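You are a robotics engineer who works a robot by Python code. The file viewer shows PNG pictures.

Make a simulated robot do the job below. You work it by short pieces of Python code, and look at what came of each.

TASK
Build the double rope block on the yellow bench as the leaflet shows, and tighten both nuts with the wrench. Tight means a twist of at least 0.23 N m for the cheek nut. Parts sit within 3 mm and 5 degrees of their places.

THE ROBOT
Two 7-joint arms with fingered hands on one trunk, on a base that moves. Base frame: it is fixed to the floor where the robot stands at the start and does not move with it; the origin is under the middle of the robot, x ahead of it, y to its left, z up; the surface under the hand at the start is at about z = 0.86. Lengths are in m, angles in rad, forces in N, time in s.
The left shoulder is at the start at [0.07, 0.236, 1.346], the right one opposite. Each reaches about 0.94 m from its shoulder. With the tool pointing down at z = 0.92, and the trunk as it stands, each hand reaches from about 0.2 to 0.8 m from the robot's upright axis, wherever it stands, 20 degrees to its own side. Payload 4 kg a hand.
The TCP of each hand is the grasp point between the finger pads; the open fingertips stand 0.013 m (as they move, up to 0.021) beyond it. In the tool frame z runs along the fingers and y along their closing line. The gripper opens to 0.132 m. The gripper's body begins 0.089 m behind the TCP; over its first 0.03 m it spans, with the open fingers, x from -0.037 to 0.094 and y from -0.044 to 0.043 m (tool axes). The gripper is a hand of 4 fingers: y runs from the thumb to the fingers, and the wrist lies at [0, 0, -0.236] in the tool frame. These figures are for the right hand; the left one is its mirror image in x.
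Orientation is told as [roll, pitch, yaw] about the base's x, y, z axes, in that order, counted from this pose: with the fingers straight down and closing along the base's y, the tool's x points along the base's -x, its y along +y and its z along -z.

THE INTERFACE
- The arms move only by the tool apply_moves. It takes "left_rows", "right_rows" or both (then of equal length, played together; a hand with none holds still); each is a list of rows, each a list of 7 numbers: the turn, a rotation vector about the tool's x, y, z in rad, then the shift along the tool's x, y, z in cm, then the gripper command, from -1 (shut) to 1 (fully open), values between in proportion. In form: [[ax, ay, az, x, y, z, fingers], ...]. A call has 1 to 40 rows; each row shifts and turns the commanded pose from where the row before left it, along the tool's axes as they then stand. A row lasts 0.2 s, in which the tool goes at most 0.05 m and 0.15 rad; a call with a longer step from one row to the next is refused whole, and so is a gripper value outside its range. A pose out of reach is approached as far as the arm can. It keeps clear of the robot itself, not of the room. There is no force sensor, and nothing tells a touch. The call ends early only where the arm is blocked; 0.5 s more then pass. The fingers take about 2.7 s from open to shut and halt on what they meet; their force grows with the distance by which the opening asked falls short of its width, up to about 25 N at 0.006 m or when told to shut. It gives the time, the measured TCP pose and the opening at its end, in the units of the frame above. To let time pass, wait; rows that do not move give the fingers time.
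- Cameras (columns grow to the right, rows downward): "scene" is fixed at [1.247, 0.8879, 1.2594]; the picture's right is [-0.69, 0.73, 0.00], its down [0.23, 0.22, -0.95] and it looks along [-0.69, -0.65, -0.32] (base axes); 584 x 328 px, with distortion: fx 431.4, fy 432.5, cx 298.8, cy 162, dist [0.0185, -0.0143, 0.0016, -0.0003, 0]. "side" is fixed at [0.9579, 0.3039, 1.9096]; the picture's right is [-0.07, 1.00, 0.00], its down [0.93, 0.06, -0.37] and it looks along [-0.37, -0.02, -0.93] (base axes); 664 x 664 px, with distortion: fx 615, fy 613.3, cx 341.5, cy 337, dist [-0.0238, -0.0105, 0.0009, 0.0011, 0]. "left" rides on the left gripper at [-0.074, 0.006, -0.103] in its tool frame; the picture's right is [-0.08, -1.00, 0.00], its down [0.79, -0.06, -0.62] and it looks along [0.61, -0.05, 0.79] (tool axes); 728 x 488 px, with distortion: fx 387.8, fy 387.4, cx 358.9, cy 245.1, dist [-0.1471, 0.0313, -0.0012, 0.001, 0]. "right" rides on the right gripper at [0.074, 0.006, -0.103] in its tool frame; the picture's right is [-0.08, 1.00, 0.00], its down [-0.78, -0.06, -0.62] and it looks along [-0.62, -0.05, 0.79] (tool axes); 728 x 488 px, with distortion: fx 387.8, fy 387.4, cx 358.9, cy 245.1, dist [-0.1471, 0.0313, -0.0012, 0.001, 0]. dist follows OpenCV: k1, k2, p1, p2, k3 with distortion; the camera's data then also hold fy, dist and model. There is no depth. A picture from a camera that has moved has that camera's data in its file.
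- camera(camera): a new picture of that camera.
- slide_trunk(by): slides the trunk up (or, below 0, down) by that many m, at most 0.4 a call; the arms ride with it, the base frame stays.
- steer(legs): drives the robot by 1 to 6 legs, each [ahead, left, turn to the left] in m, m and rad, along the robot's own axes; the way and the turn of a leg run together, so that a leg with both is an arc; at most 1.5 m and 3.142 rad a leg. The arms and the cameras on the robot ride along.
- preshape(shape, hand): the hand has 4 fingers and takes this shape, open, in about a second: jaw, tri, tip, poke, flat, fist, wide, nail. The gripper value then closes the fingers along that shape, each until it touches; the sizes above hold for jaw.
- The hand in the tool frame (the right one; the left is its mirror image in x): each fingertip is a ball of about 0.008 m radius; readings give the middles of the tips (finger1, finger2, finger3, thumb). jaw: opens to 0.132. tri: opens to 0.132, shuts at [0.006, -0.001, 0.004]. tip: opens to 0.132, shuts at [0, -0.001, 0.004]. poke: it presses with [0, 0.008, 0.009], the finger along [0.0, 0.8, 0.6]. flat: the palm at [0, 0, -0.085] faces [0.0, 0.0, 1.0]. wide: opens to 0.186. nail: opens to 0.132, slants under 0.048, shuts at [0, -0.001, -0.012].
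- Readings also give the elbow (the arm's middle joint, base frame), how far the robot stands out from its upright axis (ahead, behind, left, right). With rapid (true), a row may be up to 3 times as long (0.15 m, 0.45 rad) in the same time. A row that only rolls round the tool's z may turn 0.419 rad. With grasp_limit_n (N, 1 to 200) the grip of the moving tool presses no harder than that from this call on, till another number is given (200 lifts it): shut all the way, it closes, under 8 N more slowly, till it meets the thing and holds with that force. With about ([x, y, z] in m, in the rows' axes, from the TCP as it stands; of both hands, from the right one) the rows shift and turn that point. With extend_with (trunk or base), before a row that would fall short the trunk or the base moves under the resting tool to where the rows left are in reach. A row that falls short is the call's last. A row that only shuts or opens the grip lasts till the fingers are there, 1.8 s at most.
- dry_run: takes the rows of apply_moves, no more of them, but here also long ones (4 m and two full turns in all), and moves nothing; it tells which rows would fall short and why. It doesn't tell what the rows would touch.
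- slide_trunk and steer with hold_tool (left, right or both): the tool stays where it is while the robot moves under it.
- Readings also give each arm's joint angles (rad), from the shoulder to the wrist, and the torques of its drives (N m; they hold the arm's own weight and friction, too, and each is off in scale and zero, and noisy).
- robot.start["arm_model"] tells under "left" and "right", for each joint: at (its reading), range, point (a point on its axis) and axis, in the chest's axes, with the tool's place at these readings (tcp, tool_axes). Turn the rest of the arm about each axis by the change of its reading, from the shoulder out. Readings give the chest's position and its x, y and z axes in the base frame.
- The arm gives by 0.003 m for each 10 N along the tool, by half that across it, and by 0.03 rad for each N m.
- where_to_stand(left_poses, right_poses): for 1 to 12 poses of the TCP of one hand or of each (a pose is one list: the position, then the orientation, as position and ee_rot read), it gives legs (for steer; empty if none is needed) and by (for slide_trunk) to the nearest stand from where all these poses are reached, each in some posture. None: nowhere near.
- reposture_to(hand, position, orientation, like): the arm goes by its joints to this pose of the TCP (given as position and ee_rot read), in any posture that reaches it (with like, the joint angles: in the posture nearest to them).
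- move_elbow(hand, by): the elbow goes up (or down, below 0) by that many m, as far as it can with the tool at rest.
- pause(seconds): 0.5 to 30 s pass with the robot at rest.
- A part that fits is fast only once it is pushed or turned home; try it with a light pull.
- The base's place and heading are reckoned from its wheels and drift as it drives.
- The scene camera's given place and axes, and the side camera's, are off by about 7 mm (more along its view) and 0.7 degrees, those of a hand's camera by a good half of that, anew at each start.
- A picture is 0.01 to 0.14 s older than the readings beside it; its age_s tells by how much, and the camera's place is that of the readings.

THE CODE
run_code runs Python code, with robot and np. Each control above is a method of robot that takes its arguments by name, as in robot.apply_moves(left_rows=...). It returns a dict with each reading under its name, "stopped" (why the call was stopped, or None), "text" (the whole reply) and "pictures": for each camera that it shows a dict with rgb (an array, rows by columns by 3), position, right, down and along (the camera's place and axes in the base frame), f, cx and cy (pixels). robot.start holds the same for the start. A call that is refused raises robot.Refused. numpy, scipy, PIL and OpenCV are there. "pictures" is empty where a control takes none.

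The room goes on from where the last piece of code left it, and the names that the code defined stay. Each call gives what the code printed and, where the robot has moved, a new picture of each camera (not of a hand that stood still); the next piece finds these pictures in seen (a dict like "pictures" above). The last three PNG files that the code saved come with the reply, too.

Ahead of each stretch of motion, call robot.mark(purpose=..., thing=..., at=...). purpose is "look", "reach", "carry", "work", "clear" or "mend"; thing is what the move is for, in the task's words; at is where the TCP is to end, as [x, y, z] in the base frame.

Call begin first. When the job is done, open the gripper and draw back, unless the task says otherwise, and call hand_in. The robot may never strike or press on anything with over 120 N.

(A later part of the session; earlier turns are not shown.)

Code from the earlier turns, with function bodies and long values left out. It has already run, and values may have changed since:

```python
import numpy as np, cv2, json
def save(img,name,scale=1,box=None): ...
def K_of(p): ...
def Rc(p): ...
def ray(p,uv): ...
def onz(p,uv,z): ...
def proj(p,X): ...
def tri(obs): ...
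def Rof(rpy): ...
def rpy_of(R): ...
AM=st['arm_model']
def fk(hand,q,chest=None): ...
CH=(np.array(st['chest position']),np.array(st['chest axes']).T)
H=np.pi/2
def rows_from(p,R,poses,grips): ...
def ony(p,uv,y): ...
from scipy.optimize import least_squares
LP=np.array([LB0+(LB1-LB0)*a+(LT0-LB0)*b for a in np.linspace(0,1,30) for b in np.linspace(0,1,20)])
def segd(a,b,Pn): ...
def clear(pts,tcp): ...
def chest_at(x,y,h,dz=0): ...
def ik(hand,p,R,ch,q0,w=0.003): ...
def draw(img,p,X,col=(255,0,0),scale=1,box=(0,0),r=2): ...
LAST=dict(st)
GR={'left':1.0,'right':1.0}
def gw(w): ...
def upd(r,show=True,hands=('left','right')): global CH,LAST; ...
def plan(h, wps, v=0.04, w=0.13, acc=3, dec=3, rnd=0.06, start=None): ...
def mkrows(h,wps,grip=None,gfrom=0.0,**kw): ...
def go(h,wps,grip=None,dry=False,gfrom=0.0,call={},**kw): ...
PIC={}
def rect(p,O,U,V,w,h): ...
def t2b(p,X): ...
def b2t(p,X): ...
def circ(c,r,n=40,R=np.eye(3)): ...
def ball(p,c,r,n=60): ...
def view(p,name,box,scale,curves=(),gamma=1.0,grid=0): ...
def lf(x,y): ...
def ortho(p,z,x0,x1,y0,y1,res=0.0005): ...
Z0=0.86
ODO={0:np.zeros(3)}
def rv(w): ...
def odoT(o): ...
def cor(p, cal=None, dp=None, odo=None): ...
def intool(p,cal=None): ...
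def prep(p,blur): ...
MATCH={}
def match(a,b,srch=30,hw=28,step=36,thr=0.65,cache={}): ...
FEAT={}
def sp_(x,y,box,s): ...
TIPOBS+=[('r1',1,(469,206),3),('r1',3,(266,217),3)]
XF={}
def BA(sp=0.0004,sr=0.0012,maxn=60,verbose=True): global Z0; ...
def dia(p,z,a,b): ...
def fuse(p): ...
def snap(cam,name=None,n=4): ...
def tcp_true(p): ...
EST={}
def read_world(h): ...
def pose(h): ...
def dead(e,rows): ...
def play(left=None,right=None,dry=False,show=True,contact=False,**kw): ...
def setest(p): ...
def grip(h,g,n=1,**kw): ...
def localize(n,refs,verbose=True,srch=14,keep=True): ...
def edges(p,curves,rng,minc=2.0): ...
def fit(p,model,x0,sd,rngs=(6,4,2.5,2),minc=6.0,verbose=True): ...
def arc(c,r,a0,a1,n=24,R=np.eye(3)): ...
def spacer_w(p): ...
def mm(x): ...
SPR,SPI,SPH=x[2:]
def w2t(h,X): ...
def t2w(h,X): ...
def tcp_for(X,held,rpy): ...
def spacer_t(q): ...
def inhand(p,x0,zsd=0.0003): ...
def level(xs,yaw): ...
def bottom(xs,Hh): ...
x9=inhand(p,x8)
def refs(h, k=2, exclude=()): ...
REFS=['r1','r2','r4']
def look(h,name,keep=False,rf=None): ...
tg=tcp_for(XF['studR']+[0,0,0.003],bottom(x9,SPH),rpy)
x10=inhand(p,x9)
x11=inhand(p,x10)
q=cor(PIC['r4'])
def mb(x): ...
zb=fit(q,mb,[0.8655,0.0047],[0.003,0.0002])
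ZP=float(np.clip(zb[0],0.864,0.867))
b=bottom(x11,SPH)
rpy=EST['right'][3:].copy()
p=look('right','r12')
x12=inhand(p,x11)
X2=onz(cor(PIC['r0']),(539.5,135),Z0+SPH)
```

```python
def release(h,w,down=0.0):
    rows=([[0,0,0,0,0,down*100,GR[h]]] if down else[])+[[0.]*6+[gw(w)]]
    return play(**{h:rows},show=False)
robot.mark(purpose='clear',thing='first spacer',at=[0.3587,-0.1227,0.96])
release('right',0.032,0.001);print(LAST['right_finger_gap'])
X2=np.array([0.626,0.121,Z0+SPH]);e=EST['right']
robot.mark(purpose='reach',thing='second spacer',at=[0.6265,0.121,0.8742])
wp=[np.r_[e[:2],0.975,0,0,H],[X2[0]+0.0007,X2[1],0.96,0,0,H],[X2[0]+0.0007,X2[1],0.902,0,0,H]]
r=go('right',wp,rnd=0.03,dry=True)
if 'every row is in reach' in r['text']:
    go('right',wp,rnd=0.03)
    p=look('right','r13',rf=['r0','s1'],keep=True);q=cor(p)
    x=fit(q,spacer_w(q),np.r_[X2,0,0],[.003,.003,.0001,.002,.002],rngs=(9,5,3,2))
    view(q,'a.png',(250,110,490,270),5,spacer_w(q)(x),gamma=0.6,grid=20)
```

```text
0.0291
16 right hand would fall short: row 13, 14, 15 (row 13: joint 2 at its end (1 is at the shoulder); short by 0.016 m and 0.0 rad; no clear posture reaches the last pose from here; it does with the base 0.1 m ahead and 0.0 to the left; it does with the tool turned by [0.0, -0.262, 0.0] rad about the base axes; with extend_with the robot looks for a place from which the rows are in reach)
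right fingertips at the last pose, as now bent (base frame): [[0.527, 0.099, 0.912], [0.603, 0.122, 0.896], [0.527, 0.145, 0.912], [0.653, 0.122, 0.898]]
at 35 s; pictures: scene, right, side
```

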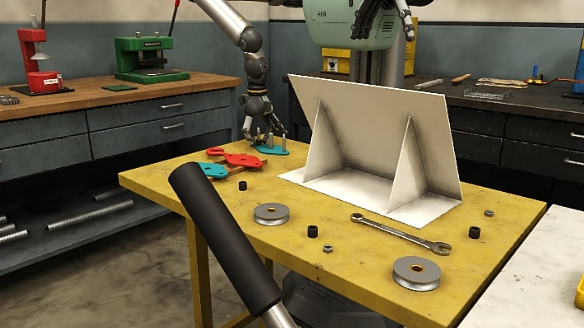

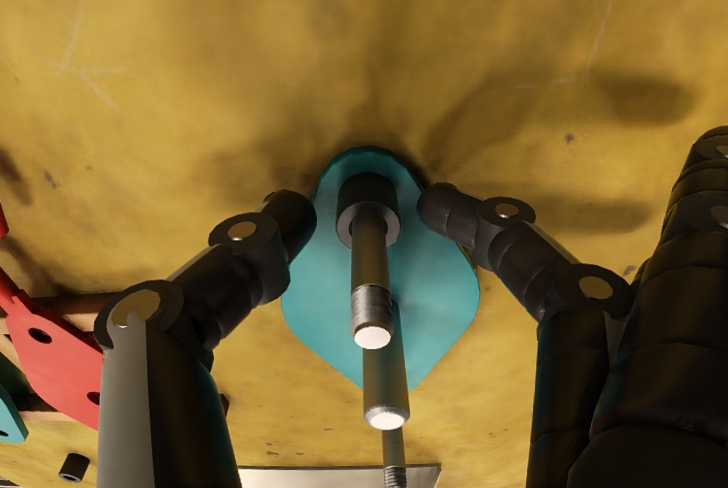

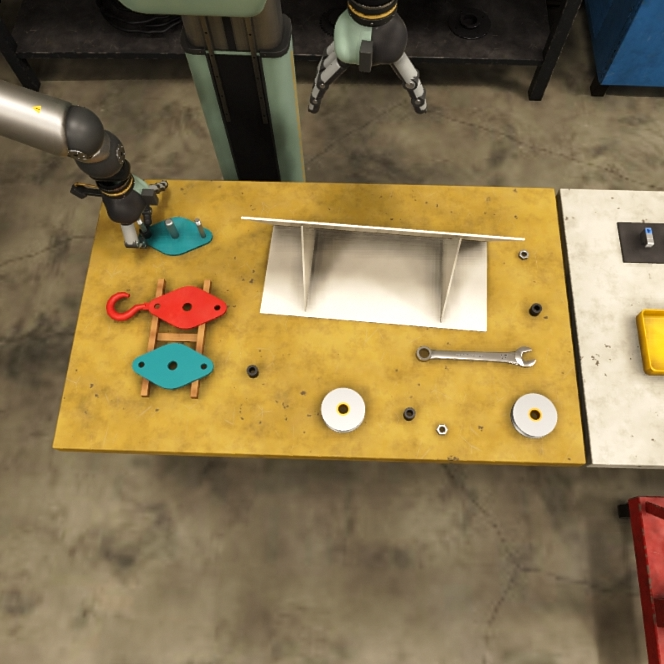

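```python
cc=cor(PIC['c2']);ss=cor(PIC['s2'])
cr=[onz(ss,uv,Z0) for uv in[(54,446),(108,179.5),(555,188),(585,462)]];print(cr)
for y in(-0.2,-0.18,-0.16,-0.14): print(y,ony(cc,(269,262),y),ony(cc,(199,280),y+0.015))
_A={h:[np.array(a)/np.linalg.norm(a) for a in AM[h]['axis']] for h in AM};_P={h:np.array(AM[h]['point']) for h in AM}
def fk(hand,q,chest=None):
    m=AM[hand];R=np.eye(3);t=np.zeros(3);pts=[]
    for i in range(7):
        p=_P[hand][i];pts.append(R@p+t);Ri=rv(_A[hand][i]*(q[i]-m['at'][i]));t=t+R@(p-Ri@p);R=R@Ri
    cp,cR=chest if chest is not None else CH
    return cp+cR@(R@np.array(m['tcp'])+t),cR@R@np.array(m['tool_axes']).T,np.array(pts)@cR.T+cp
def ikm(hand,p,ch,q0):
    rg=np.array(AM[hand]['range'])[:6];rg[3,0]=0.35
    def f(q):
        pp,RR,_=fk(hand,np.r_[q,0],ch);mg=np.minimum(q-rg[:,0],rg[:,1]-q)
        return np.r_[pp-p,0.3*RR[:2,2],0.002*np.exp(-mg/0.15),0.0003*(q-q0)]
    s=least_squares(f,q0,max_nfev=40);q=s.x
    mg=np.minimum(q-rg[:,0],rg[:,1]-q)
    return(mg.min() if np.linalg.norm(s.fun[:5])<0.003 else -1),q
TL={'sh2':[0.67,0.618,0.87],'nB':[0.705,0.46,0.865],'nA':[0.349,0.615,0.865],'sR':[0.358,-0.1225,0.9],'sRh':[0.358,-0.1225,0.97],'wR':[0.46,-0.12,0.93],'sp2':[0.626,0.121,0.874]}
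TR={'teal':[0.625,-0.019,0.875],'mid':[0.356,-0.066,0.97],'hook':[0.36,-0.19,0.89],'sp2':[0.626,0.121,0.874]}
q0=np.array([1.6,0.5,-2.1,1.7,-1.0,0.])
print(list(TL),list(TR))
for x,y in[(0.06,0.1),(0.09,0.12),(0.12,0.14),(0.15,0.16),(0.18,0.18)]:
    for hd in(-0.2,-0.35,-0.5,-0.65):
        ch=chest_at(x,y,hd)
        print(x,y,hd,np.round([ikm('left',np.array(t),ch,q0)[0] for t in TL.values()],2),np.round([ikm('right',np.array(t),ch,q0)[0] for t in TR.values()],2))
```

```text
[array([ 0.7837, -0.2087,  0.8603]), array([ 0.2304, -0.2299,  0.8603]), array([0.1912, 0.6867, 0.8603]), array([0.7478, 0.706 , 0.8603])]
-0.2 [ 0.2538 -0.2     0.3526] [ 0.5804 -0.185   0.4371]
-0.18 [ 0.272  -0.18    0.3692] [ 0.5928 -0.165   0.4524]
-0.16 [ 0.2901 -0.16    0.3858] [ 0.6051 -0.145   0.4676]
-0.14 [ 0.3082 -0.14    0.4024] [ 0.6175 -0.125   0.4829]
['sh2', 'nB', 'nA', 'sR', 'sRh', 'wR', 'sp2'] ['teal', 'mid', 'hook', 'sp2']
0.06 0.1 -0.2 [0.44 0.44 0.5  0.09 0.1  0.17 0.43] [0.4  0.13 0.27 0.01]
0.06 0.1 -0.35 [0.45 0.44 0.45 0.22 0.23 0.32 0.43] [ 0.16  0.24  0.37 -1.  ]
0.06 0.1 -0.5 [0.48 0.45 0.39 0.34 0.36 0.43 0.42] [-0.15  0.35  0.42 -1.  ]
0.06 0.1 -0.65 [0.5  0.48 0.16 0.43 0.44 0.42 0.41] [-1.    0.35  0.43 -1.  ]
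0.09 0.12 -0.2 [0.44 0.44 0.4  0.02 0.02 0.1  0.43] [0.42 0.02 0.2  0.17]
0.09 0.12 -0.35 [0.44 0.44 0.39 0.14 0.15 0.26 0.43] [ 0.29  0.13  0.3  -0.08]
0.09 0.12 -0.5 [0.48 0.44 0.36 0.26 0.27 0.41 0.42] [ 0.06  0.24  0.4  -1.  ]
0.09 0.12 -0.65 [0.53 0.48 0.11 0.39 0.4  0.43 0.41] [-1.    0.35  0.42 -1.  ]
0.12 0.14 -0.2 [ 0.43  0.44  0.31 -0.06 -0.06  0.04  0.43] [ 0.43 -0.07  0.14  0.27]
0.12 0.14 -0.35 [0.43 0.43 0.32 0.07 0.07 0.19 0.43] [0.39 0.03 0.23 0.08]
0.12 0.14 -0.5 [0.47 0.44 0.32 0.19 0.19 0.33 0.42] [ 0.19  0.14  0.33 -0.14]
0.12 0.14 -0.65 [0.54 0.49 0.05 0.3  0.32 0.43 0.41] [-0.04  0.25  0.41 -0.21]
0.15 0.16 -0.2 [ 0.42  0.43  0.23 -0.14 -0.15 -0.03  0.43] [ 0.43 -0.16  0.1   0.35]
0.15 0.16 -0.35 [ 0.43  0.43  0.25 -0.01 -0.02  0.12  0.43] [ 0.43 -0.06  0.18  0.18]
0.15 0.16 -0.5 [0.42 0.44 0.26 0.11 0.11 0.26 0.42] [0.29 0.05 0.27 0.  ]
0.15 0.16 -0.65 [ 0.55  0.5  -0.01  0.22  0.23  0.41  0.41] [ 0.11  0.15  0.38 -0.19]
0.18 0.18 -0.2 [ 0.42  0.43  0.17 -0.21 -0.23 -0.11  0.43] [ 0.43 -0.23  0.07  0.42]
0.18 0.18 -0.35 [ 0.44  0.43  0.19 -0.1  -0.11  0.04  0.43] [ 0.43 -0.14  0.14  0.26]
0.18 0.18 -0.5 [0.52 0.44 0.04 0.02 0.02 0.18 0.42] [ 0.38 -0.04  0.22  0.1 ]
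0.18 0.18 -0.65 [ 0.49  0.51 -1.    0.14  0.15  0.32  0.4 ] [ 0.21  0.06  0.32 -0.06]
at 35 s; pictures: none, as the robot has not moved
```

```python
e=EST['right']
robot.mark(purpose='clear',thing='first spacer',at=[0.42,-0.32,1.0])
wp=[np.r_[e[:2],0.985,0,0,H],[0.42,-0.32,1.0,0,0,H]]
r=go('right',wp,rnd=0.035,dry=True)
if 'every row is in reach' in r['text']:
    go('right',wp,rnd=0.035)
    robot.mark(purpose='reach',thing='second spacer',at=[0.626,0.121,0.874])
    r=upd(robot.steer(legs=[[0.043,0.109,-0.33]]));print(r['robot x, y, heading'],r['stands out'])
    STAND=1;ODO[1]=np.zeros(3);EST.clear()
```

```text
11 every row is in reach
right fingertips at the last pose, as now bent (base frame): [[0.32, -0.341, 1.011], [0.396, -0.318, 0.995], [0.32, -0.295, 1.011], [0.446, -0.318, 0.997]]
right [0.4206, -0.3179, 1.0016] [0.001, 0.004, 1.572] gap 0.0293 q [2.005, 1.056, -2.231, 2.159, -1.23, 0.023, -0.534] clr 0.395
t 38.6 chest z 1.3452
 read-plan [0.6 2.1 1.6 1.  4.  1.2]
left [0.46, 0.2774, 1.2206] [-0.002, 0.002, 2.719] gap 0.1316 q [0.033, 2.267, 0.449, 2.513, -1.148, 0.731, 1.171] clr 0.048
right [0.3544, -0.3384, 1.0009] [0.0, 0.004, 1.238] gap 0.0293 q [2.007, 1.056, -2.231, 2.159, -1.23, 0.023, -0.534] clr 0.418
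t 40.7 chest z 1.3459
[0.0603, 0.0991, -0.334] [0.487, 0.288, 0.573, 0.606]
at 41 s; pictures: scene, right, left, side
```

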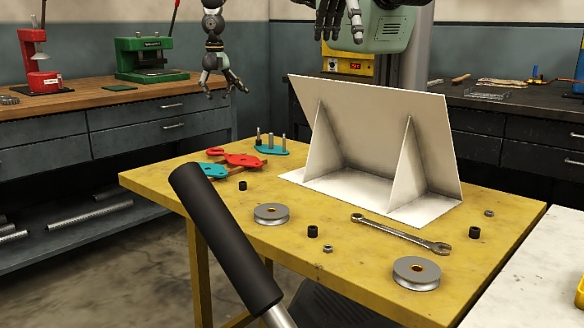

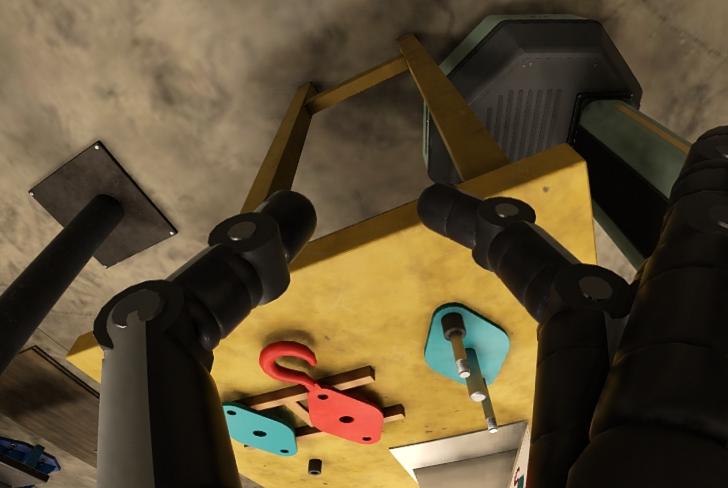

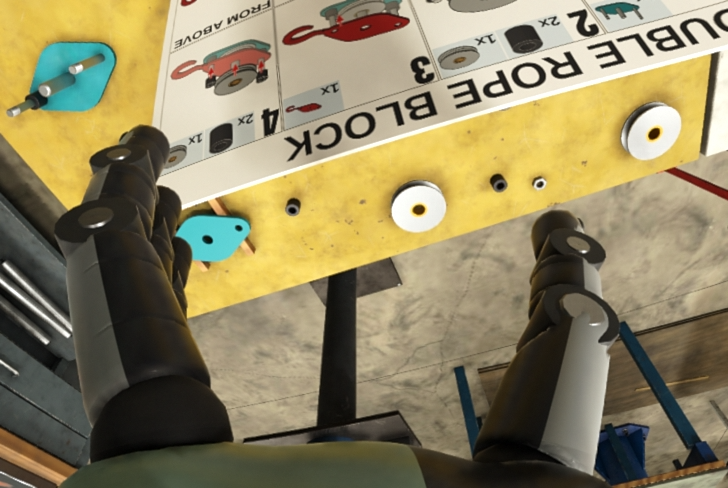

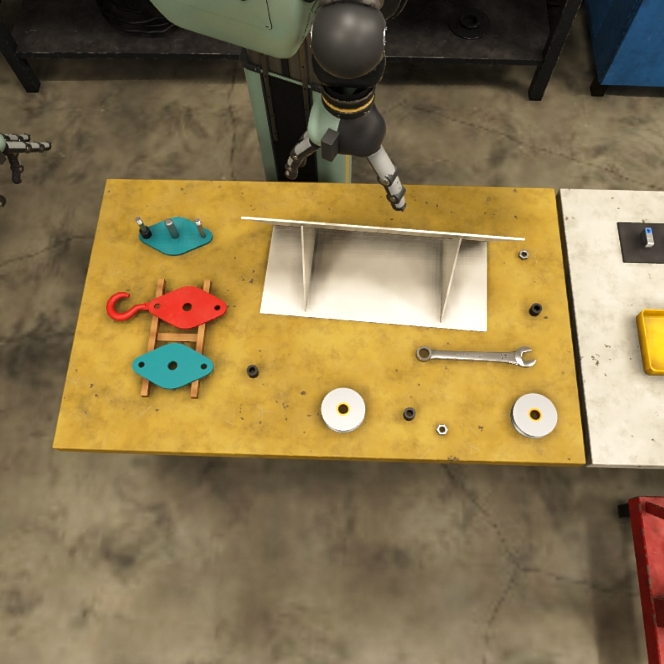

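```python
snap('right','r14');snap('left','l2');snap('side','s3',8)
for a,b in[('r14','r1'),('r14','s3'),('l2','s3'),('l2','r1'),('l2','r0')]: match(a,b,srch=24)
for k in[k for k in MATCH if k[0] in('r5',)]: MATCH.pop(k)
FEAT['studR'].append(('r4',(365.5,168.3),.5))
BA(sp=0.0007,sr=0.0018,maxn=40)
robot.mark(purpose='reach',thing='second spacer',at=[0.626,0.121,0.874])
wp=[[0.63,0.15,1.21,0,0,H+0.2],[0.6267,0.121,1.0,0,0,H],[0.6267,0.121,0.905,0,0,H]]
r=go('left',wp,grip=gw(0.032),dry=True)
```

```text
r14 r1 52 [0.2 0.9]
r14 s3 150 [-0.1  0.9]
l2 s3 260 [0.3 1.3]
l2 r1 51 [0.5 1.2]
l2 r0 81 [0.7 1.2]
right [-2.8  3.1  6.5  2.6  2.7 -1.1] +- [0.5 0.6 0.9 0.8 1.1 1.2]
left [ -0.2   3.1 -10.6  10.2   1.8   1.8] +- [0.4 0.6 0.9 1.2 1.3 1.4]
side [ 4.2 -3.  -3.4 -6.  -4.5 -0.5] +- [1.1 1.  1.5 0.7 0.7 1.2]
scene [ 4.5 -1.9 -9.1 -5.3  0.3 -4.5] +- [2.2 1.5 1.8 1.2 2.  0.7]
Z0 0.8603 0.0009 odo {1: array([0.0003, 0.0013, 0.0025])}
{"('r0', 's1')": 0.37, "('r1', 's1')": 0.53, "('l0', 's0')": 0.29, "('l1', 's1')": 0.33, "('r1', 'l1')": 0.58, "('l0', 'l1')": 0.42, "('c1', 's1')": 0.24, "('r0', 'r1')": 0.39, "('r2', 'r1')": 0.2, "('r2', 's1')": 0.51, "('r3', 'r2')": 0.28, "('r3', 'r1')": 0.53, "('r4', 'r1')": 0.38, "('r4', 'r2')": 0.38, "('r14', 'r1')": 0.51, "('r14', 's3')": 0.37, "('l2', 's3')": 0.25, "('l2', 'r1')": 0.4, "('l2', 'r0')": 0.49, 'studR': 0.27, 'axle': 0.39, 'studL': 0.11, 'sp1': 0.25, 'tips': 0.5, 'prior': 0.56, 'dp': 0.36, 'odo': 0.1}
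studR [ 0.3585 -0.1223  0.9253]
axle [ 0.3563 -0.0661  0.9164]
studL [ 0.354  -0.0101  0.9253]
sp1 [ 0.2695 -0.0374  0.878 ]
l0 [ 0.4 -0.2 -0.1  0.8 -1.1 -0.3]
l1 [ 0.2 -0.4 -0.2  0.7 -0.2  0.2]
l2 [-0.1 -0.2  0.5 -0.2 -0.1 -0.3]
r0 [-0.2  0.4 -0.2  0.7  0.2 -0.3]
r1 [ 0.2  0.4  0.1 -1.  -0.5 -0.1]
r14 [ 0.1  0.2 -0.5  0.7  0.7 -0.1]
r2 [-0.8 -0.4  0.5  0.2  0.2  0.9]
r3 [ 0.1  0.1 -0.1  0.5 -0.1  1.2]
r4 [ 0.  -0.1  0.  -0.1 -0.4 -0.9]
18 left hand would fall short: row 14, 15, 16, 17, 18 (row 14: joint 1, 2 at its end (1 is at the shoulder); short by 0.015 m and 0.017 rad; another posture of the arm reaches the last pose; with extend_with the robot looks for a place from which the rows are in reach)
left fingertips at the last pose, as now bent (base frame): [[0.552, 0.143, 0.9], [0.552, 0.12, 0.9], [0.552, 0.097, 0.9], [0.702, 0.12, 0.901]]
at 41 s; pictures: scene, side
```

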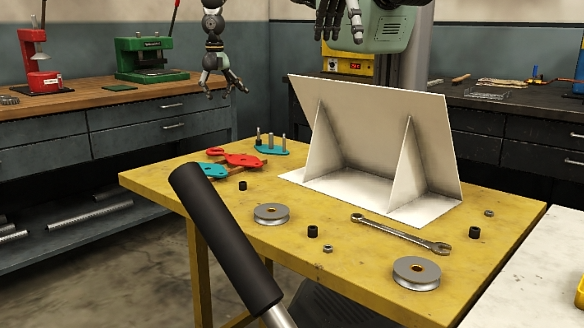

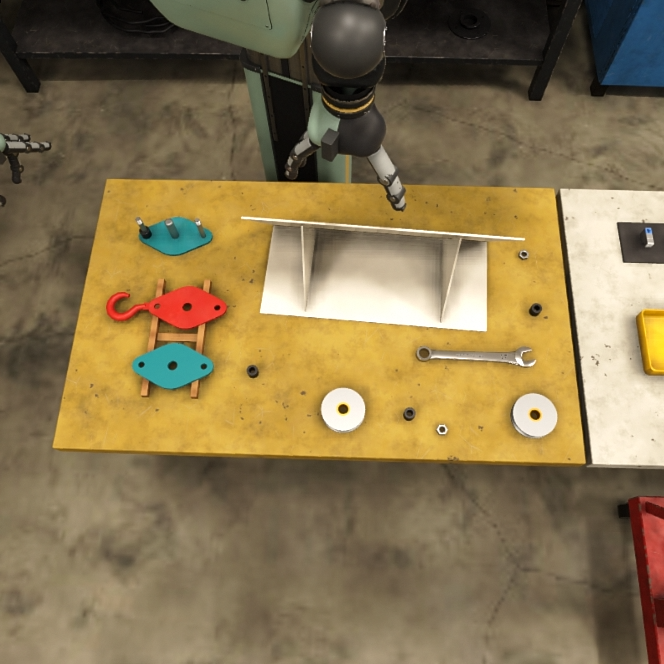

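```python
def handpts(p,R,h):
    s=1 if h=='right' else -1
    T=np.array([[0,0.083,0.013],[0,-0.085,0.013],[0.03,0.11,0],[-0.03,0.11,0],[s*0.095,0,-0.1],[0,0,0.013]])
    return p+T@R.T
def jpath(h,q0,q1):
    for s in np.linspace(0,1,11):
        p,R,pts=fk(h,q0+(q1-q0)*s);hp=handpts(p,R,h)
        print(round(s,1),p.round(3),rpy_of(R).round(2),'elbow',pts[3].round(2),'clr',round(min(clear(pts,p),np.linalg.norm(hp[:,None]-LP,axis=2).min()),3))
qc=np.array(LAST['left_joint angles'])
for z in(1.22,):
    q1,e,pts,pp=ik('left',np.array([0.64,0.14,z]),Rof([0,0,H]),CH,np.array([2.0,0.6,-1.8,1.8,-1.2,0.3,0.]));print(q1,e)
    jpath('left',qc,q1)
```

```text
[ 2.2932  0.6025 -2.0829  1.688  -1.4461  0.5673 -0.2685] 4.2355054341231334e-05
0.0 [0.453 0.276 1.222] [-0.    0.    2.72] elbow [0.31 0.53 1.58] clr 0.051
0.1 [0.48  0.289 1.231] [0.18 0.09 2.78] elbow [0.28 0.58 1.53] clr 0.059
0.2 [0.502 0.29  1.229] [0.36 0.16 2.8 ] elbow [0.28 0.61 1.47] clr 0.06
0.3 [0.52  0.275 1.219] [0.52 0.22 2.76] elbow [0.3  0.63 1.41] clr 0.058
0.4 [0.535 0.244 1.208] [0.64 0.28 2.67] elbow [0.34 0.62 1.36] clr 0.057
0.5 [0.545 0.201 1.198] [0.69 0.34 2.52] elbow [0.38 0.6  1.34] clr 0.057
0.6 [0.55  0.157 1.19 ] [0.66 0.39 2.31] elbow [0.43 0.56 1.34] clr 0.056
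0.7 [0.555 0.122 1.183] [0.55 0.39 2.08] elbow [0.47 0.52 1.36] clr 0.057
0.8 [0.568 0.105 1.18 ] [0.38 0.33 1.85] elbow [0.5  0.47 1.41] clr 0.068
0.9 [0.596 0.11  1.187] [0.19 0.19 1.67] elbow [0.5  0.43 1.47] clr 0.076
1.0 [0.64 0.14 1.22] [-0.    0.    1.57] elbow [0.48 0.39 1.54] clr 0.11
at 41 s; pictures: none, as the robot has not moved
```

```python
robot.mark(purpose='reach',thing='second spacer',at=[0.626,0.121,0.874])
upd(robot.preshape(shape='tip',hand='left'),show=False)
r=upd(robot.reposture_to(hand='left',position=[0.64,0.14,1.22],orientation=[0,0,H],like=[float(v) for v in q1]),hands=('left',));EST.pop('left',None)
wp=[[0.6267,0.121,1.0,0,0,H],[0.6267,0.121,0.905,0,0,H]]
r=go('left',wp,grip=gw(0.032),dry=True)
p=snap('left','l3')
```

```text
left [0.6396, 0.1395, 1.2206] [0.001, 0.001, 1.568] gap 0.1317 q [2.375, 0.578, -2.192, 1.733, -1.346, 0.621, -0.223] clr 0.149
t 47.7 chest z 1.3468
11 every row is in reach
left fingertips at the last pose, as now bent (base frame): [[0.525, 0.143, 0.916], [0.553, 0.12, 0.899], [0.525, 0.097, 0.916], [0.703, 0.12, 0.9]]
at 48 s; pictures: scene, left, side
```

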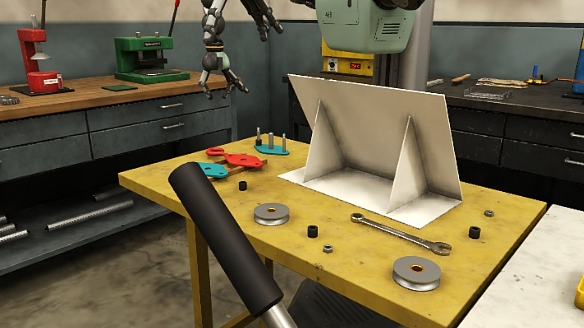

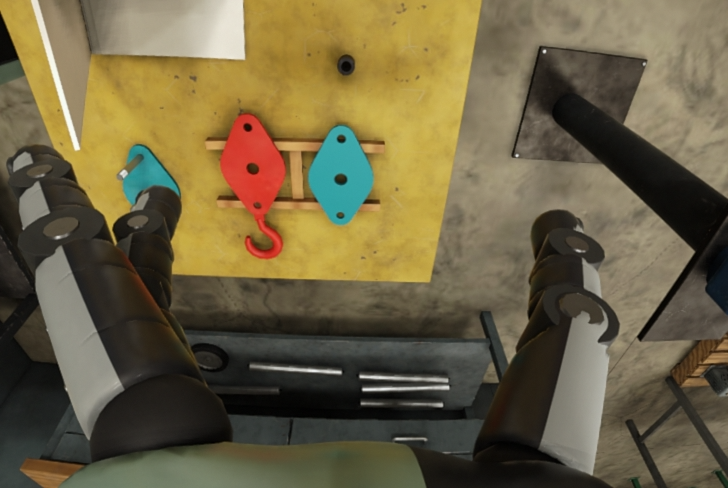

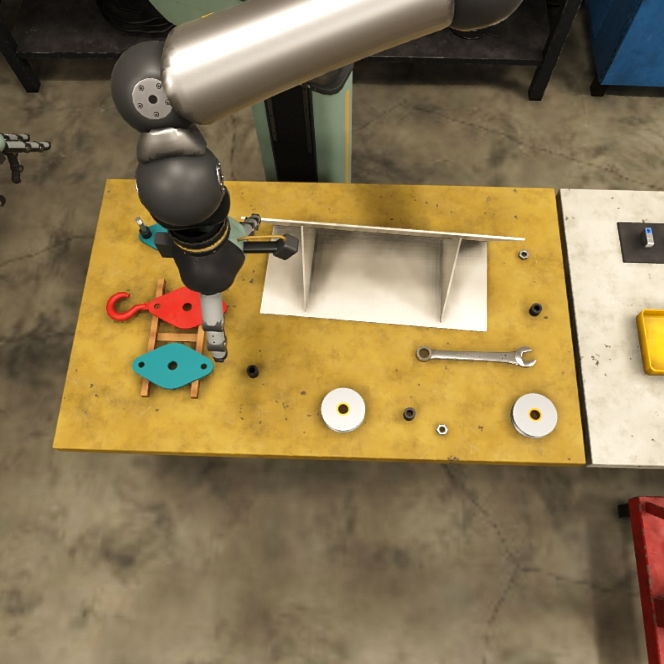

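```python
go('left',wp,grip=gw(0.032),v=0.035)
p=snap('left','l4')
for a,b in[('l3','r0'),('l3','r1'),('l3','s3'),('l4','r0'),('l4','l3')]: match(a,b,srch=14)
q=intool(p);view(q,'a.png',(220,100,520,290),5,[ball(q,p['tips'][1],0.0075),ball(q,p['tips'][3],0.0095)],gamma=0.6,grid=20);print(p['tips'])
```

```text
left [0.6267, 0.1213, 0.904] [0.001, 0.001, 1.568] gap 0.0322 q [1.705, 0.553, -2.199, 1.679, -1.005, 0.056, -0.134] clr 0.098
t 50.8 chest z 1.3468
 read-plan [ 0.2  2.2 -1.   1.   1.  -0.3]
l3 r0 160 [ 0.7 -1.6]
l3 r1 75 [ 0.5 -1.5]
l3 s3 288 [ 0.7 -1.6]
l4 r0 47 [ 0.2 -1. ]
l4 l3 61 [-0.4  0.5]
[[-0.0228  0.0987 -0.0092]
 [-0.0004  0.0245  0.0046]
 [ 0.0231  0.0982 -0.0081]
 [ 0.0005 -0.0258  0.003 ]]
at 51 s; pictures: scene, left, side, a.png
```

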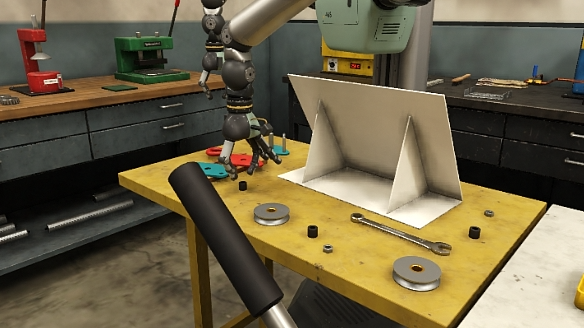

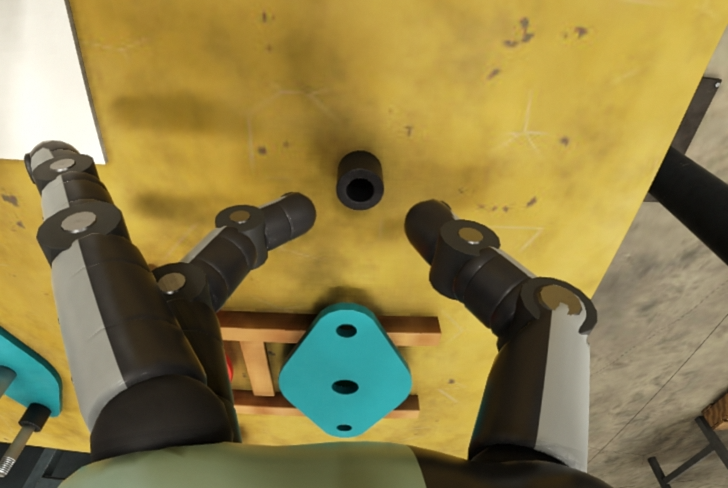

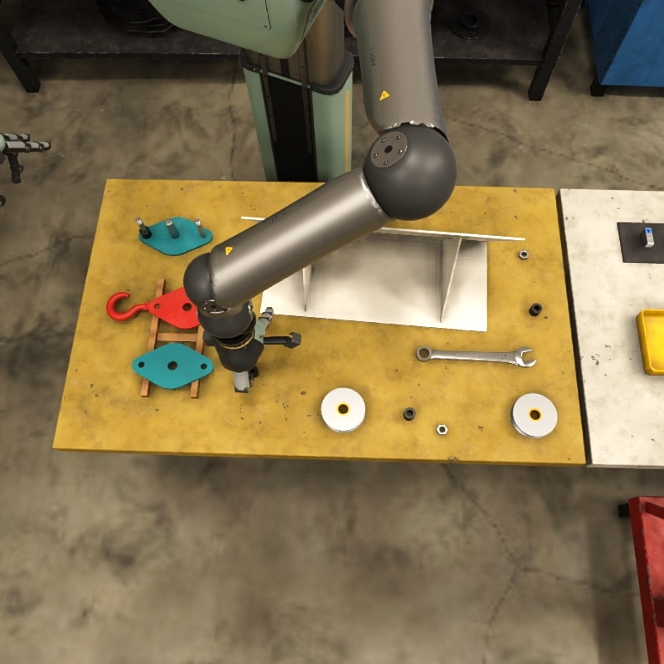

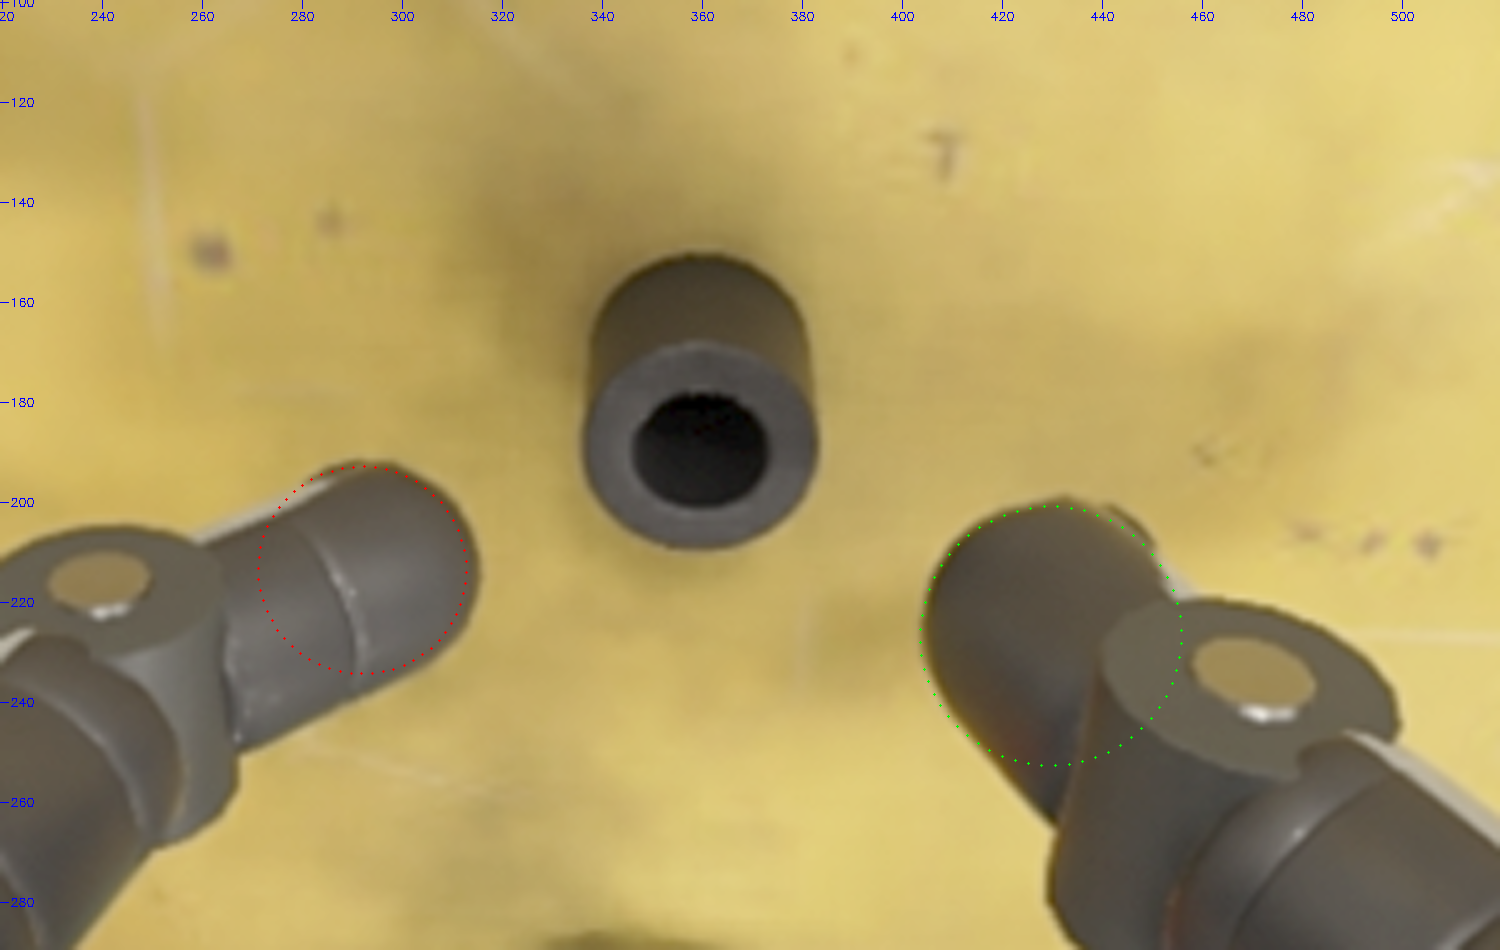

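```python
TIPOBS+=[('l4',1,(294,212),4),('l4',3,(430,226),4)]
FEAT['sp2']=[('l4',(359.5,189),.7),('r0',(539.7,135.3),1),('l3',(346.3,65.8),1)]
BA(sp=0.0007,sr=0.0018,maxn=30)
p=PIC['l4'];setest(p);q=cor(p);print(EST['left'])
def sp_on(q,X,zb):
    def m(x): return spacer_w(q)(np.r_[x,zb+SPH,0,0])
    return np.r_[fit(q,m,X[:2],[.003,.003],rngs=(9,5,3,2)),zb+SPH]
X2=sp_on(q,XF['sp2'],Z0)
```

```text
right [-2.9  3.   6.4  2.4  2.8 -1.5] +- [0.5 0.5 0.8 0.8 1.1 1.2]
left [ -0.2   3.3 -10.5   9.9   2.    1.2] +- [0.4 0.5 0.8 0.9 1.1 1.2]
side [ 4.8 -2.3 -3.4 -5.4 -4.9 -1. ] +- [1.1 1.  1.4 0.7 0.8 1.2]
scene [  5.2  -1.4 -10.4  -4.5  -0.5  -4.2] +- [2.4 1.6 2.1 1.4 2.3 0.8]
Z0 0.8604 0.0008 odo {1: array([0.0005, 0.0009, 0.0026])}
{"('r0', 's1')": 0.35, "('r1', 's1')": 0.45, "('l0', 's0')": 0.31, "('l1', 's1')": 0.34, "('r1', 'l1')": 0.58, "('l0', 'l1')": 0.43, "('c1', 's1')": 0.34, "('r0', 'r1')": 0.41, "('r2', 'r1')": 0.34, "('r2', 's1')": 0.35, "('r3', 'r2')": 0.32, "('r3', 'r1')": 0.37, "('r4', 'r1')": 0.53, "('r4', 'r2')": 0.59, "('r14', 'r1')": 0.64, "('r14', 's3')": 0.36, "('l2', 's3')": 0.3, "('l2', 'r1')": 0.43, "('l2', 'r0')": 0.54, "('l3', 'r0')": 0.37, "('l3', 'r1')": 0.4, "('l3', 's3')": 0.28, "('l4', 'r0')": 0.33, "('l4', 'l3')": 0.31, 'studR': 0.4, 'axle': 0.41, 'studL': 0.07, 'sp1': 0.17, 'sp2': 0.28, 'tips': 0.35, 'prior': 0.56, 'dp': 0.41, 'odo': 0.07}
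studR [ 0.3586 -0.1224  0.9255]
axle [ 0.3565 -0.0661  0.9164]
studL [ 0.3541 -0.0103  0.9254]
sp1 [ 0.2696 -0.0375  0.8781]
sp2 [0.6269 0.1213 0.8776]
l0 [ 0.5 -0.2 -0.1  0.8 -1.1 -0.3]
l1 [ 0.2 -0.6 -0.1  0.9  0.5  0.2]
l2 [-0.4  0.3  0.6 -0.1  0.3 -0.5]
l3 [ 0.2 -0.2  0.1 -1.  -0.2  0.3]
l4 [-0.  -0.4 -0.3 -0.3 -0.   0.2]
r0 [-0.4  0.6 -0.4  0.6 -1.  -0.5]
r1 [ 0.3  0.3  0.1 -1.2 -0.5 -0. ]
r14 [ 0.2  0.4 -0.4  0.7  1.1  0.1]
r2 [-0.7 -0.4  0.5  0.   0.1  1. ]
r3 [ 0.1  0.2 -0.1  0.1 -0.3  0.8]
r4 [ 0.1 -0.   0.1 -0.5 -0.3 -1. ]
[ 0.6267  0.1217  0.9047  0.0018 -0.0001  1.5704]
fit [0.6269 0.1214] +- [0.0001 0.0001] n 103 res px 0.67
at 51 s; pictures: none, as the robot has not moved
```

```python
REFS+=['r0','l3','l4']
def pick_spacer(h,X,name,yaw=H,rf=None):
    R=Rof([0,0,yaw]);tg=np.r_[np.r_[X[:2],Z0+0.0139]-R@np.array([0,0.0004,0]),0,0,yaw]
    go(h,[tg],v=0.012,acc=1,dec=2,call=dict(show=False))
    grip(h,-1,grasp_limit_n=4)
    p=look(h,name,rf=rf);q=cor(p);Xg=sp_on(q,X,Z0)
    return inhand(p,np.r_[w2t(h,Xg),0,0],0.0002)
xs=pick_spacer('left',X2,'l5',rf=['l4','r0'])
e=EST['left'];rpy=np.array([0,0,H]);tg=tcp_for(XF['studL']+[0,0,0.02],bottom(xs,SPH),rpy)
robot.mark(purpose='carry',thing='second spacer',at=[float(v) for v in tg[:3]-[0,0,0.079]])
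if LAST['left_finger_gap']>0.012:
    go('left',[e+[0,0,0.012,0,0,0]],v=0.006,acc=1,dec=0,call=dict(show=False));p=snap('left');xs=inhand(p,xs)
    wp=[np.r_[e[:2],0.97,rpy],[0.56,-0.012,0.975,0,0,H],np.r_[tg[:2],0.975,rpy],tg]
    r=go('left',wp,v=0.03,rnd=0.05,dry=True)
```

```text
left [0.6272, 0.1183, 0.8737] [0.0, 0.001, 1.568] gap 0.0228 q [1.641, 0.531, -2.21, 1.62, -0.963, 0.03, -0.161] clr 0.098
t 52.9 chest z 1.3468
 read-plan [ 0.3 -1.1 -0.3  0.   0.6 -0.1]
l5 l4 103 [0.5 0.8]
l5 r0 53 [0.5 0.8]
l5 dp [ 0.5  0.8 -0.1 -0.3 -0.   0.2] +- [0.1 0.1 0.1 0.3 0.3 0.2] res 0.35 TCP [ 0.6283  0.1207  0.8741 -0.0004  0.0012  1.5704]
fit [0.6289 0.1215] +- [0.0001 0.0001] n 86 res px 0.68
fit [-0.0003 -0.0006 -0.0036  0.0036  0.0241] +- [0.0002 0.0001 0.0003 0.0078 0.0051] n 88 res px 0.38
fit [-0.0002 -0.0011 -0.0035  0.0178  0.0203] +- [0.0002 0.0001 0.0002 0.0064 0.0053] n 107 res px 0.37
18 every row is in reach
left fingertips at the last pose, as now bent (base frame): [[0.263, 0.011, 0.961], [0.338, -0.012, 0.954], [0.26, -0.035, 0.963], [0.372, -0.012, 0.956]]
at 54 s; pictures: scene, left, side
```

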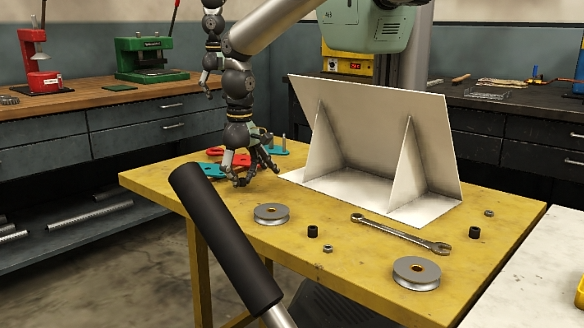

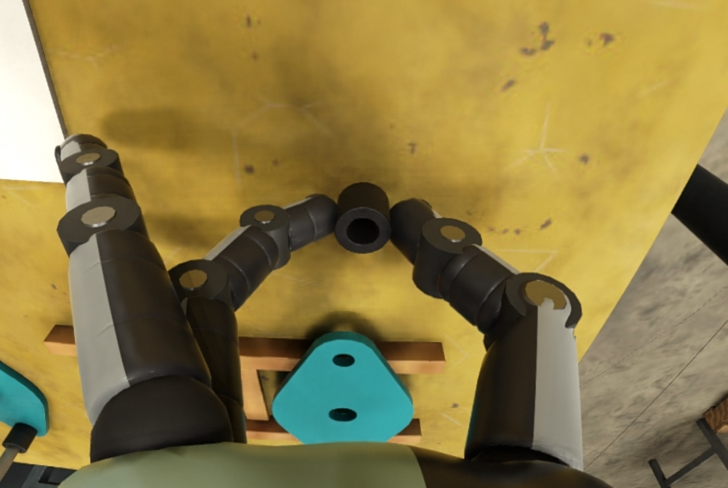

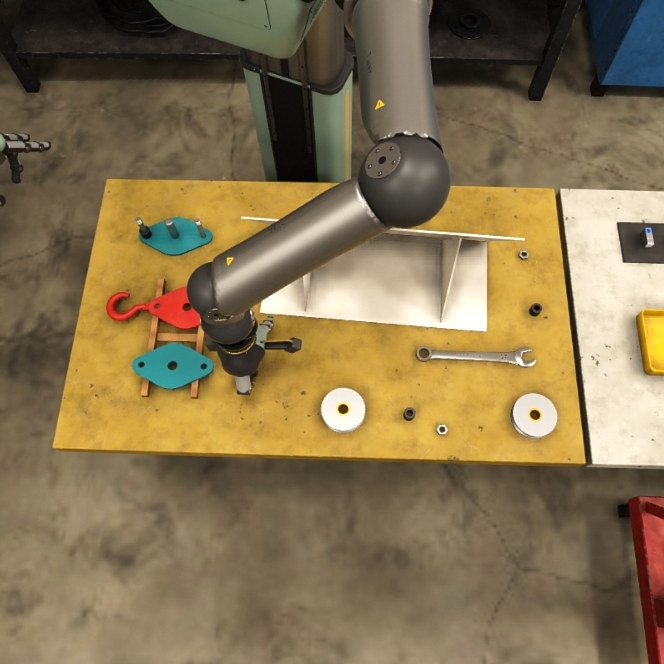

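```python
go('left',wp,v=0.03,rnd=0.05)
p=look('left','l6',rf=['r1','r4','r2'],keep=True);q=cor(p);xs=inhand(p,xs);print('bottom',t2w('left',bottom(xs,SPH)),XF['studL'])
view(q,'a.png',(290,100,450,270),6,[t2w('left',c) for c in spacer_t(intool(p))(xs)]+[circ(XF['studL'],0.0042)],gamma=0.6,grid=20)
```

```text
left [0.3527, -0.0124, 0.9604] [0.001, -0.001, 1.569] gap 0.0174 q [1.689, 0.065, -1.939, 2.155, -1.204, -0.096, 0.813] clr 0.092
t 58.8 chest z 1.349
 read-plan [ 0.1 -1.5  0.3  1.  -1.   0.8]
l6 r1 47 [-0.7 -0.8]
l6 r4 42 [-0.8 -0.7]
l6 r2 37 [-0.7 -0.7]
l6 dp [-0.3 -0.7 -0.2 -0.3  1.6 -0.5] +- [0.2 0.1 0.1 0.7 0.7 0.4] res 0.64 TCP [ 0.3533 -0.0116  0.9598  0.0014 -0.0017  1.5706]
fit [-0.0001 -0.0011 -0.0034  0.0181  0.0293] +- [0.0002 0.0001 0.0002 0.0063 0.005 ] n 99 res px 0.33
bottom [ 0.3546 -0.012   0.9449] [ 0.3541 -0.0103  0.9254]
at 59 s; pictures: scene, left, side, a.png
```

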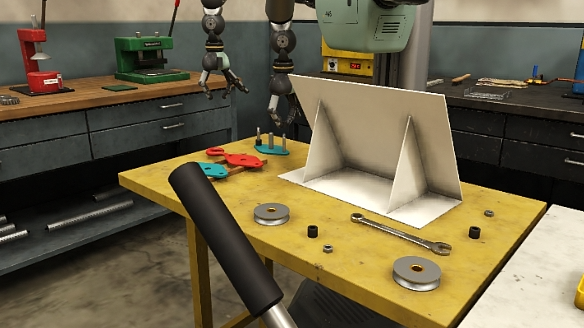

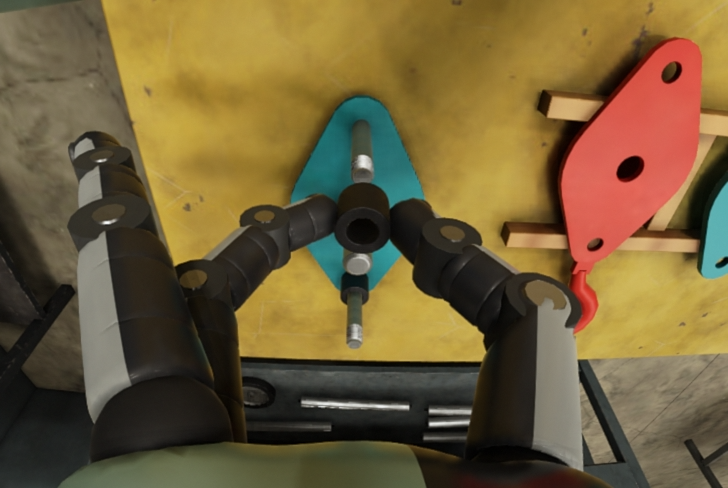

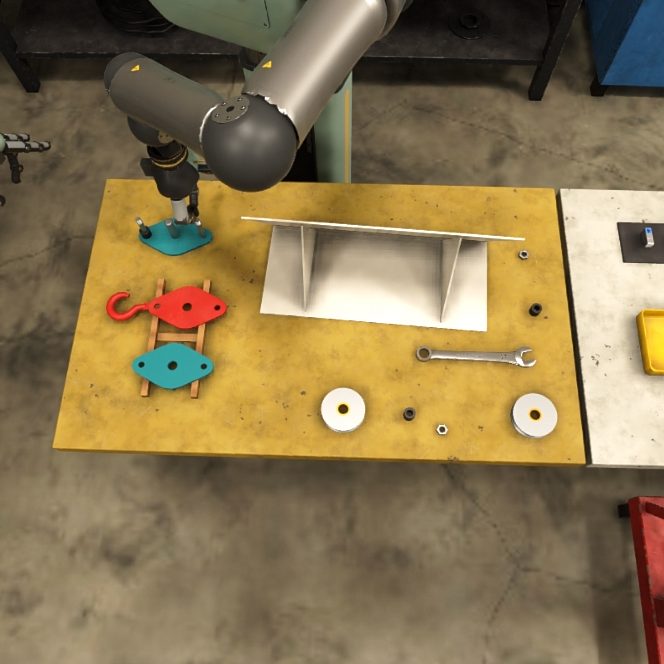

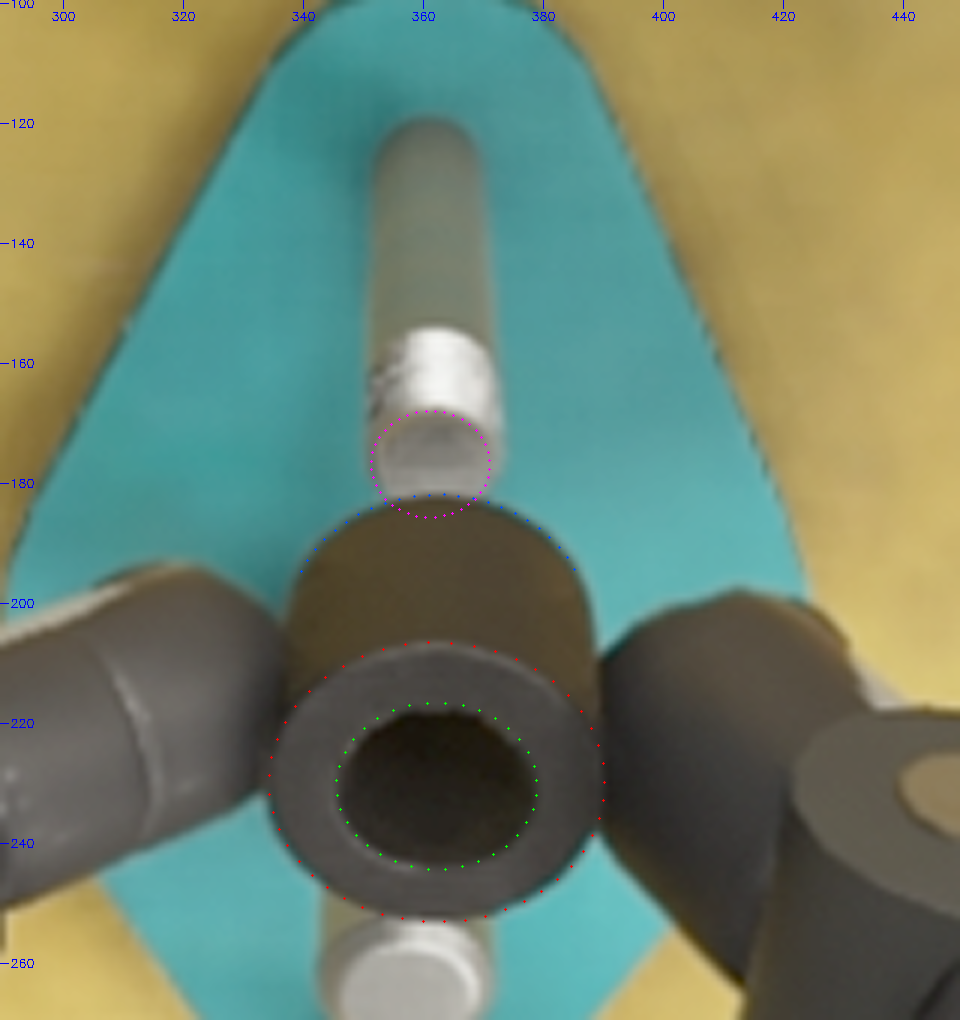

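```python
REFS+=['l6']
def put_spacer(h,stud,xs,tag,rf):
    rpy=np.array([0,0,EST[h][5]])
    go(h,[tcp_for(stud+[0,0,0.003],bottom(xs,SPH),rpy)],v=0.008,w=0.02,acc=1,dec=1,call=dict(show=False))
    p=look(h,tag+'a',rf=rf);xs=inhand(p,xs);b=bottom(xs,SPH);d=t2w(h,b)-stud;print('off',(d*1000).round(1))
    rpy=EST[h][3:].copy()
    go(h,[tcp_for(stud+[0,0,0.0015],b,rpy),tcp_for(stud+[0,0,-0.012],b,rpy)],v=0.004,acc=1,dec=0,rnd=0.0005)
    p=look(h,tag+'b',rf=rf);x2=inhand(p,xs);print('off',((t2w(h,bottom(x2,SPH))-stud)*1000).round(1),'shift in hand',((x2-xs)*1000).round(1))
    view(cor(p),'a.png',(290,140,450,280),6,[circ(stud,0.0042)],gamma=0.6,grid=20)
    return x2
xs=put_spacer('left',XF['studL'],xs,'l7',['l6','r1'])
```

```text
l7a l6 219 [ 0.2 -0.1]
l7a r1 44 [ 0. -0.]
l7a dp [ 0.4  0.2  0.3 -0.3  1.2 -0.2] +- [0.1 0.1 0.1 0.3 0.2 0.2] res 0.54 TCP [ 0.353  -0.009   0.942   0.0012 -0.0027  1.5709]
fit [ 0.     -0.0011 -0.0033  0.0172  0.0277] +- [0.0002 0.0001 0.0003 0.0061 0.0055] n 102 res px 0.37
off [0.2 0.7 1.6]
left [0.3521, -0.011, 0.9297] [0.001, -0.003, 1.569] gap 0.0174 q [1.63, 0.054, -1.995, 2.112, -1.178, -0.162, 0.775] clr 0.089
t 61.2 chest z 1.349
 read-plan [ 0.2 -0.4  1.3 -0.2 -0.3  0.7]
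l7b l6 200 [-0.  -1.5]
l7b r1 36 [-0.2 -1.2]
l7b dp [-0.  -0.8  0.2 -1.3  0.8 -0.4] +- [0.1 0.1 0.1 0.3 0.2 0.2] res 0.57 TCP [ 0.3532 -0.0107  0.9296  0.0013 -0.0026  1.5711]
fit [ 0.     -0.0011 -0.0032  0.0198  0.025 ] +- [0.0002 0.0001 0.0002 0.0061 0.0052] n 102 res px 0.35
off [  0.5  -0.9 -10.8] shift in hand [ 0.   0.   0.   2.6 -2.8]
at 61 s; pictures: scene, left, side, a.png
```

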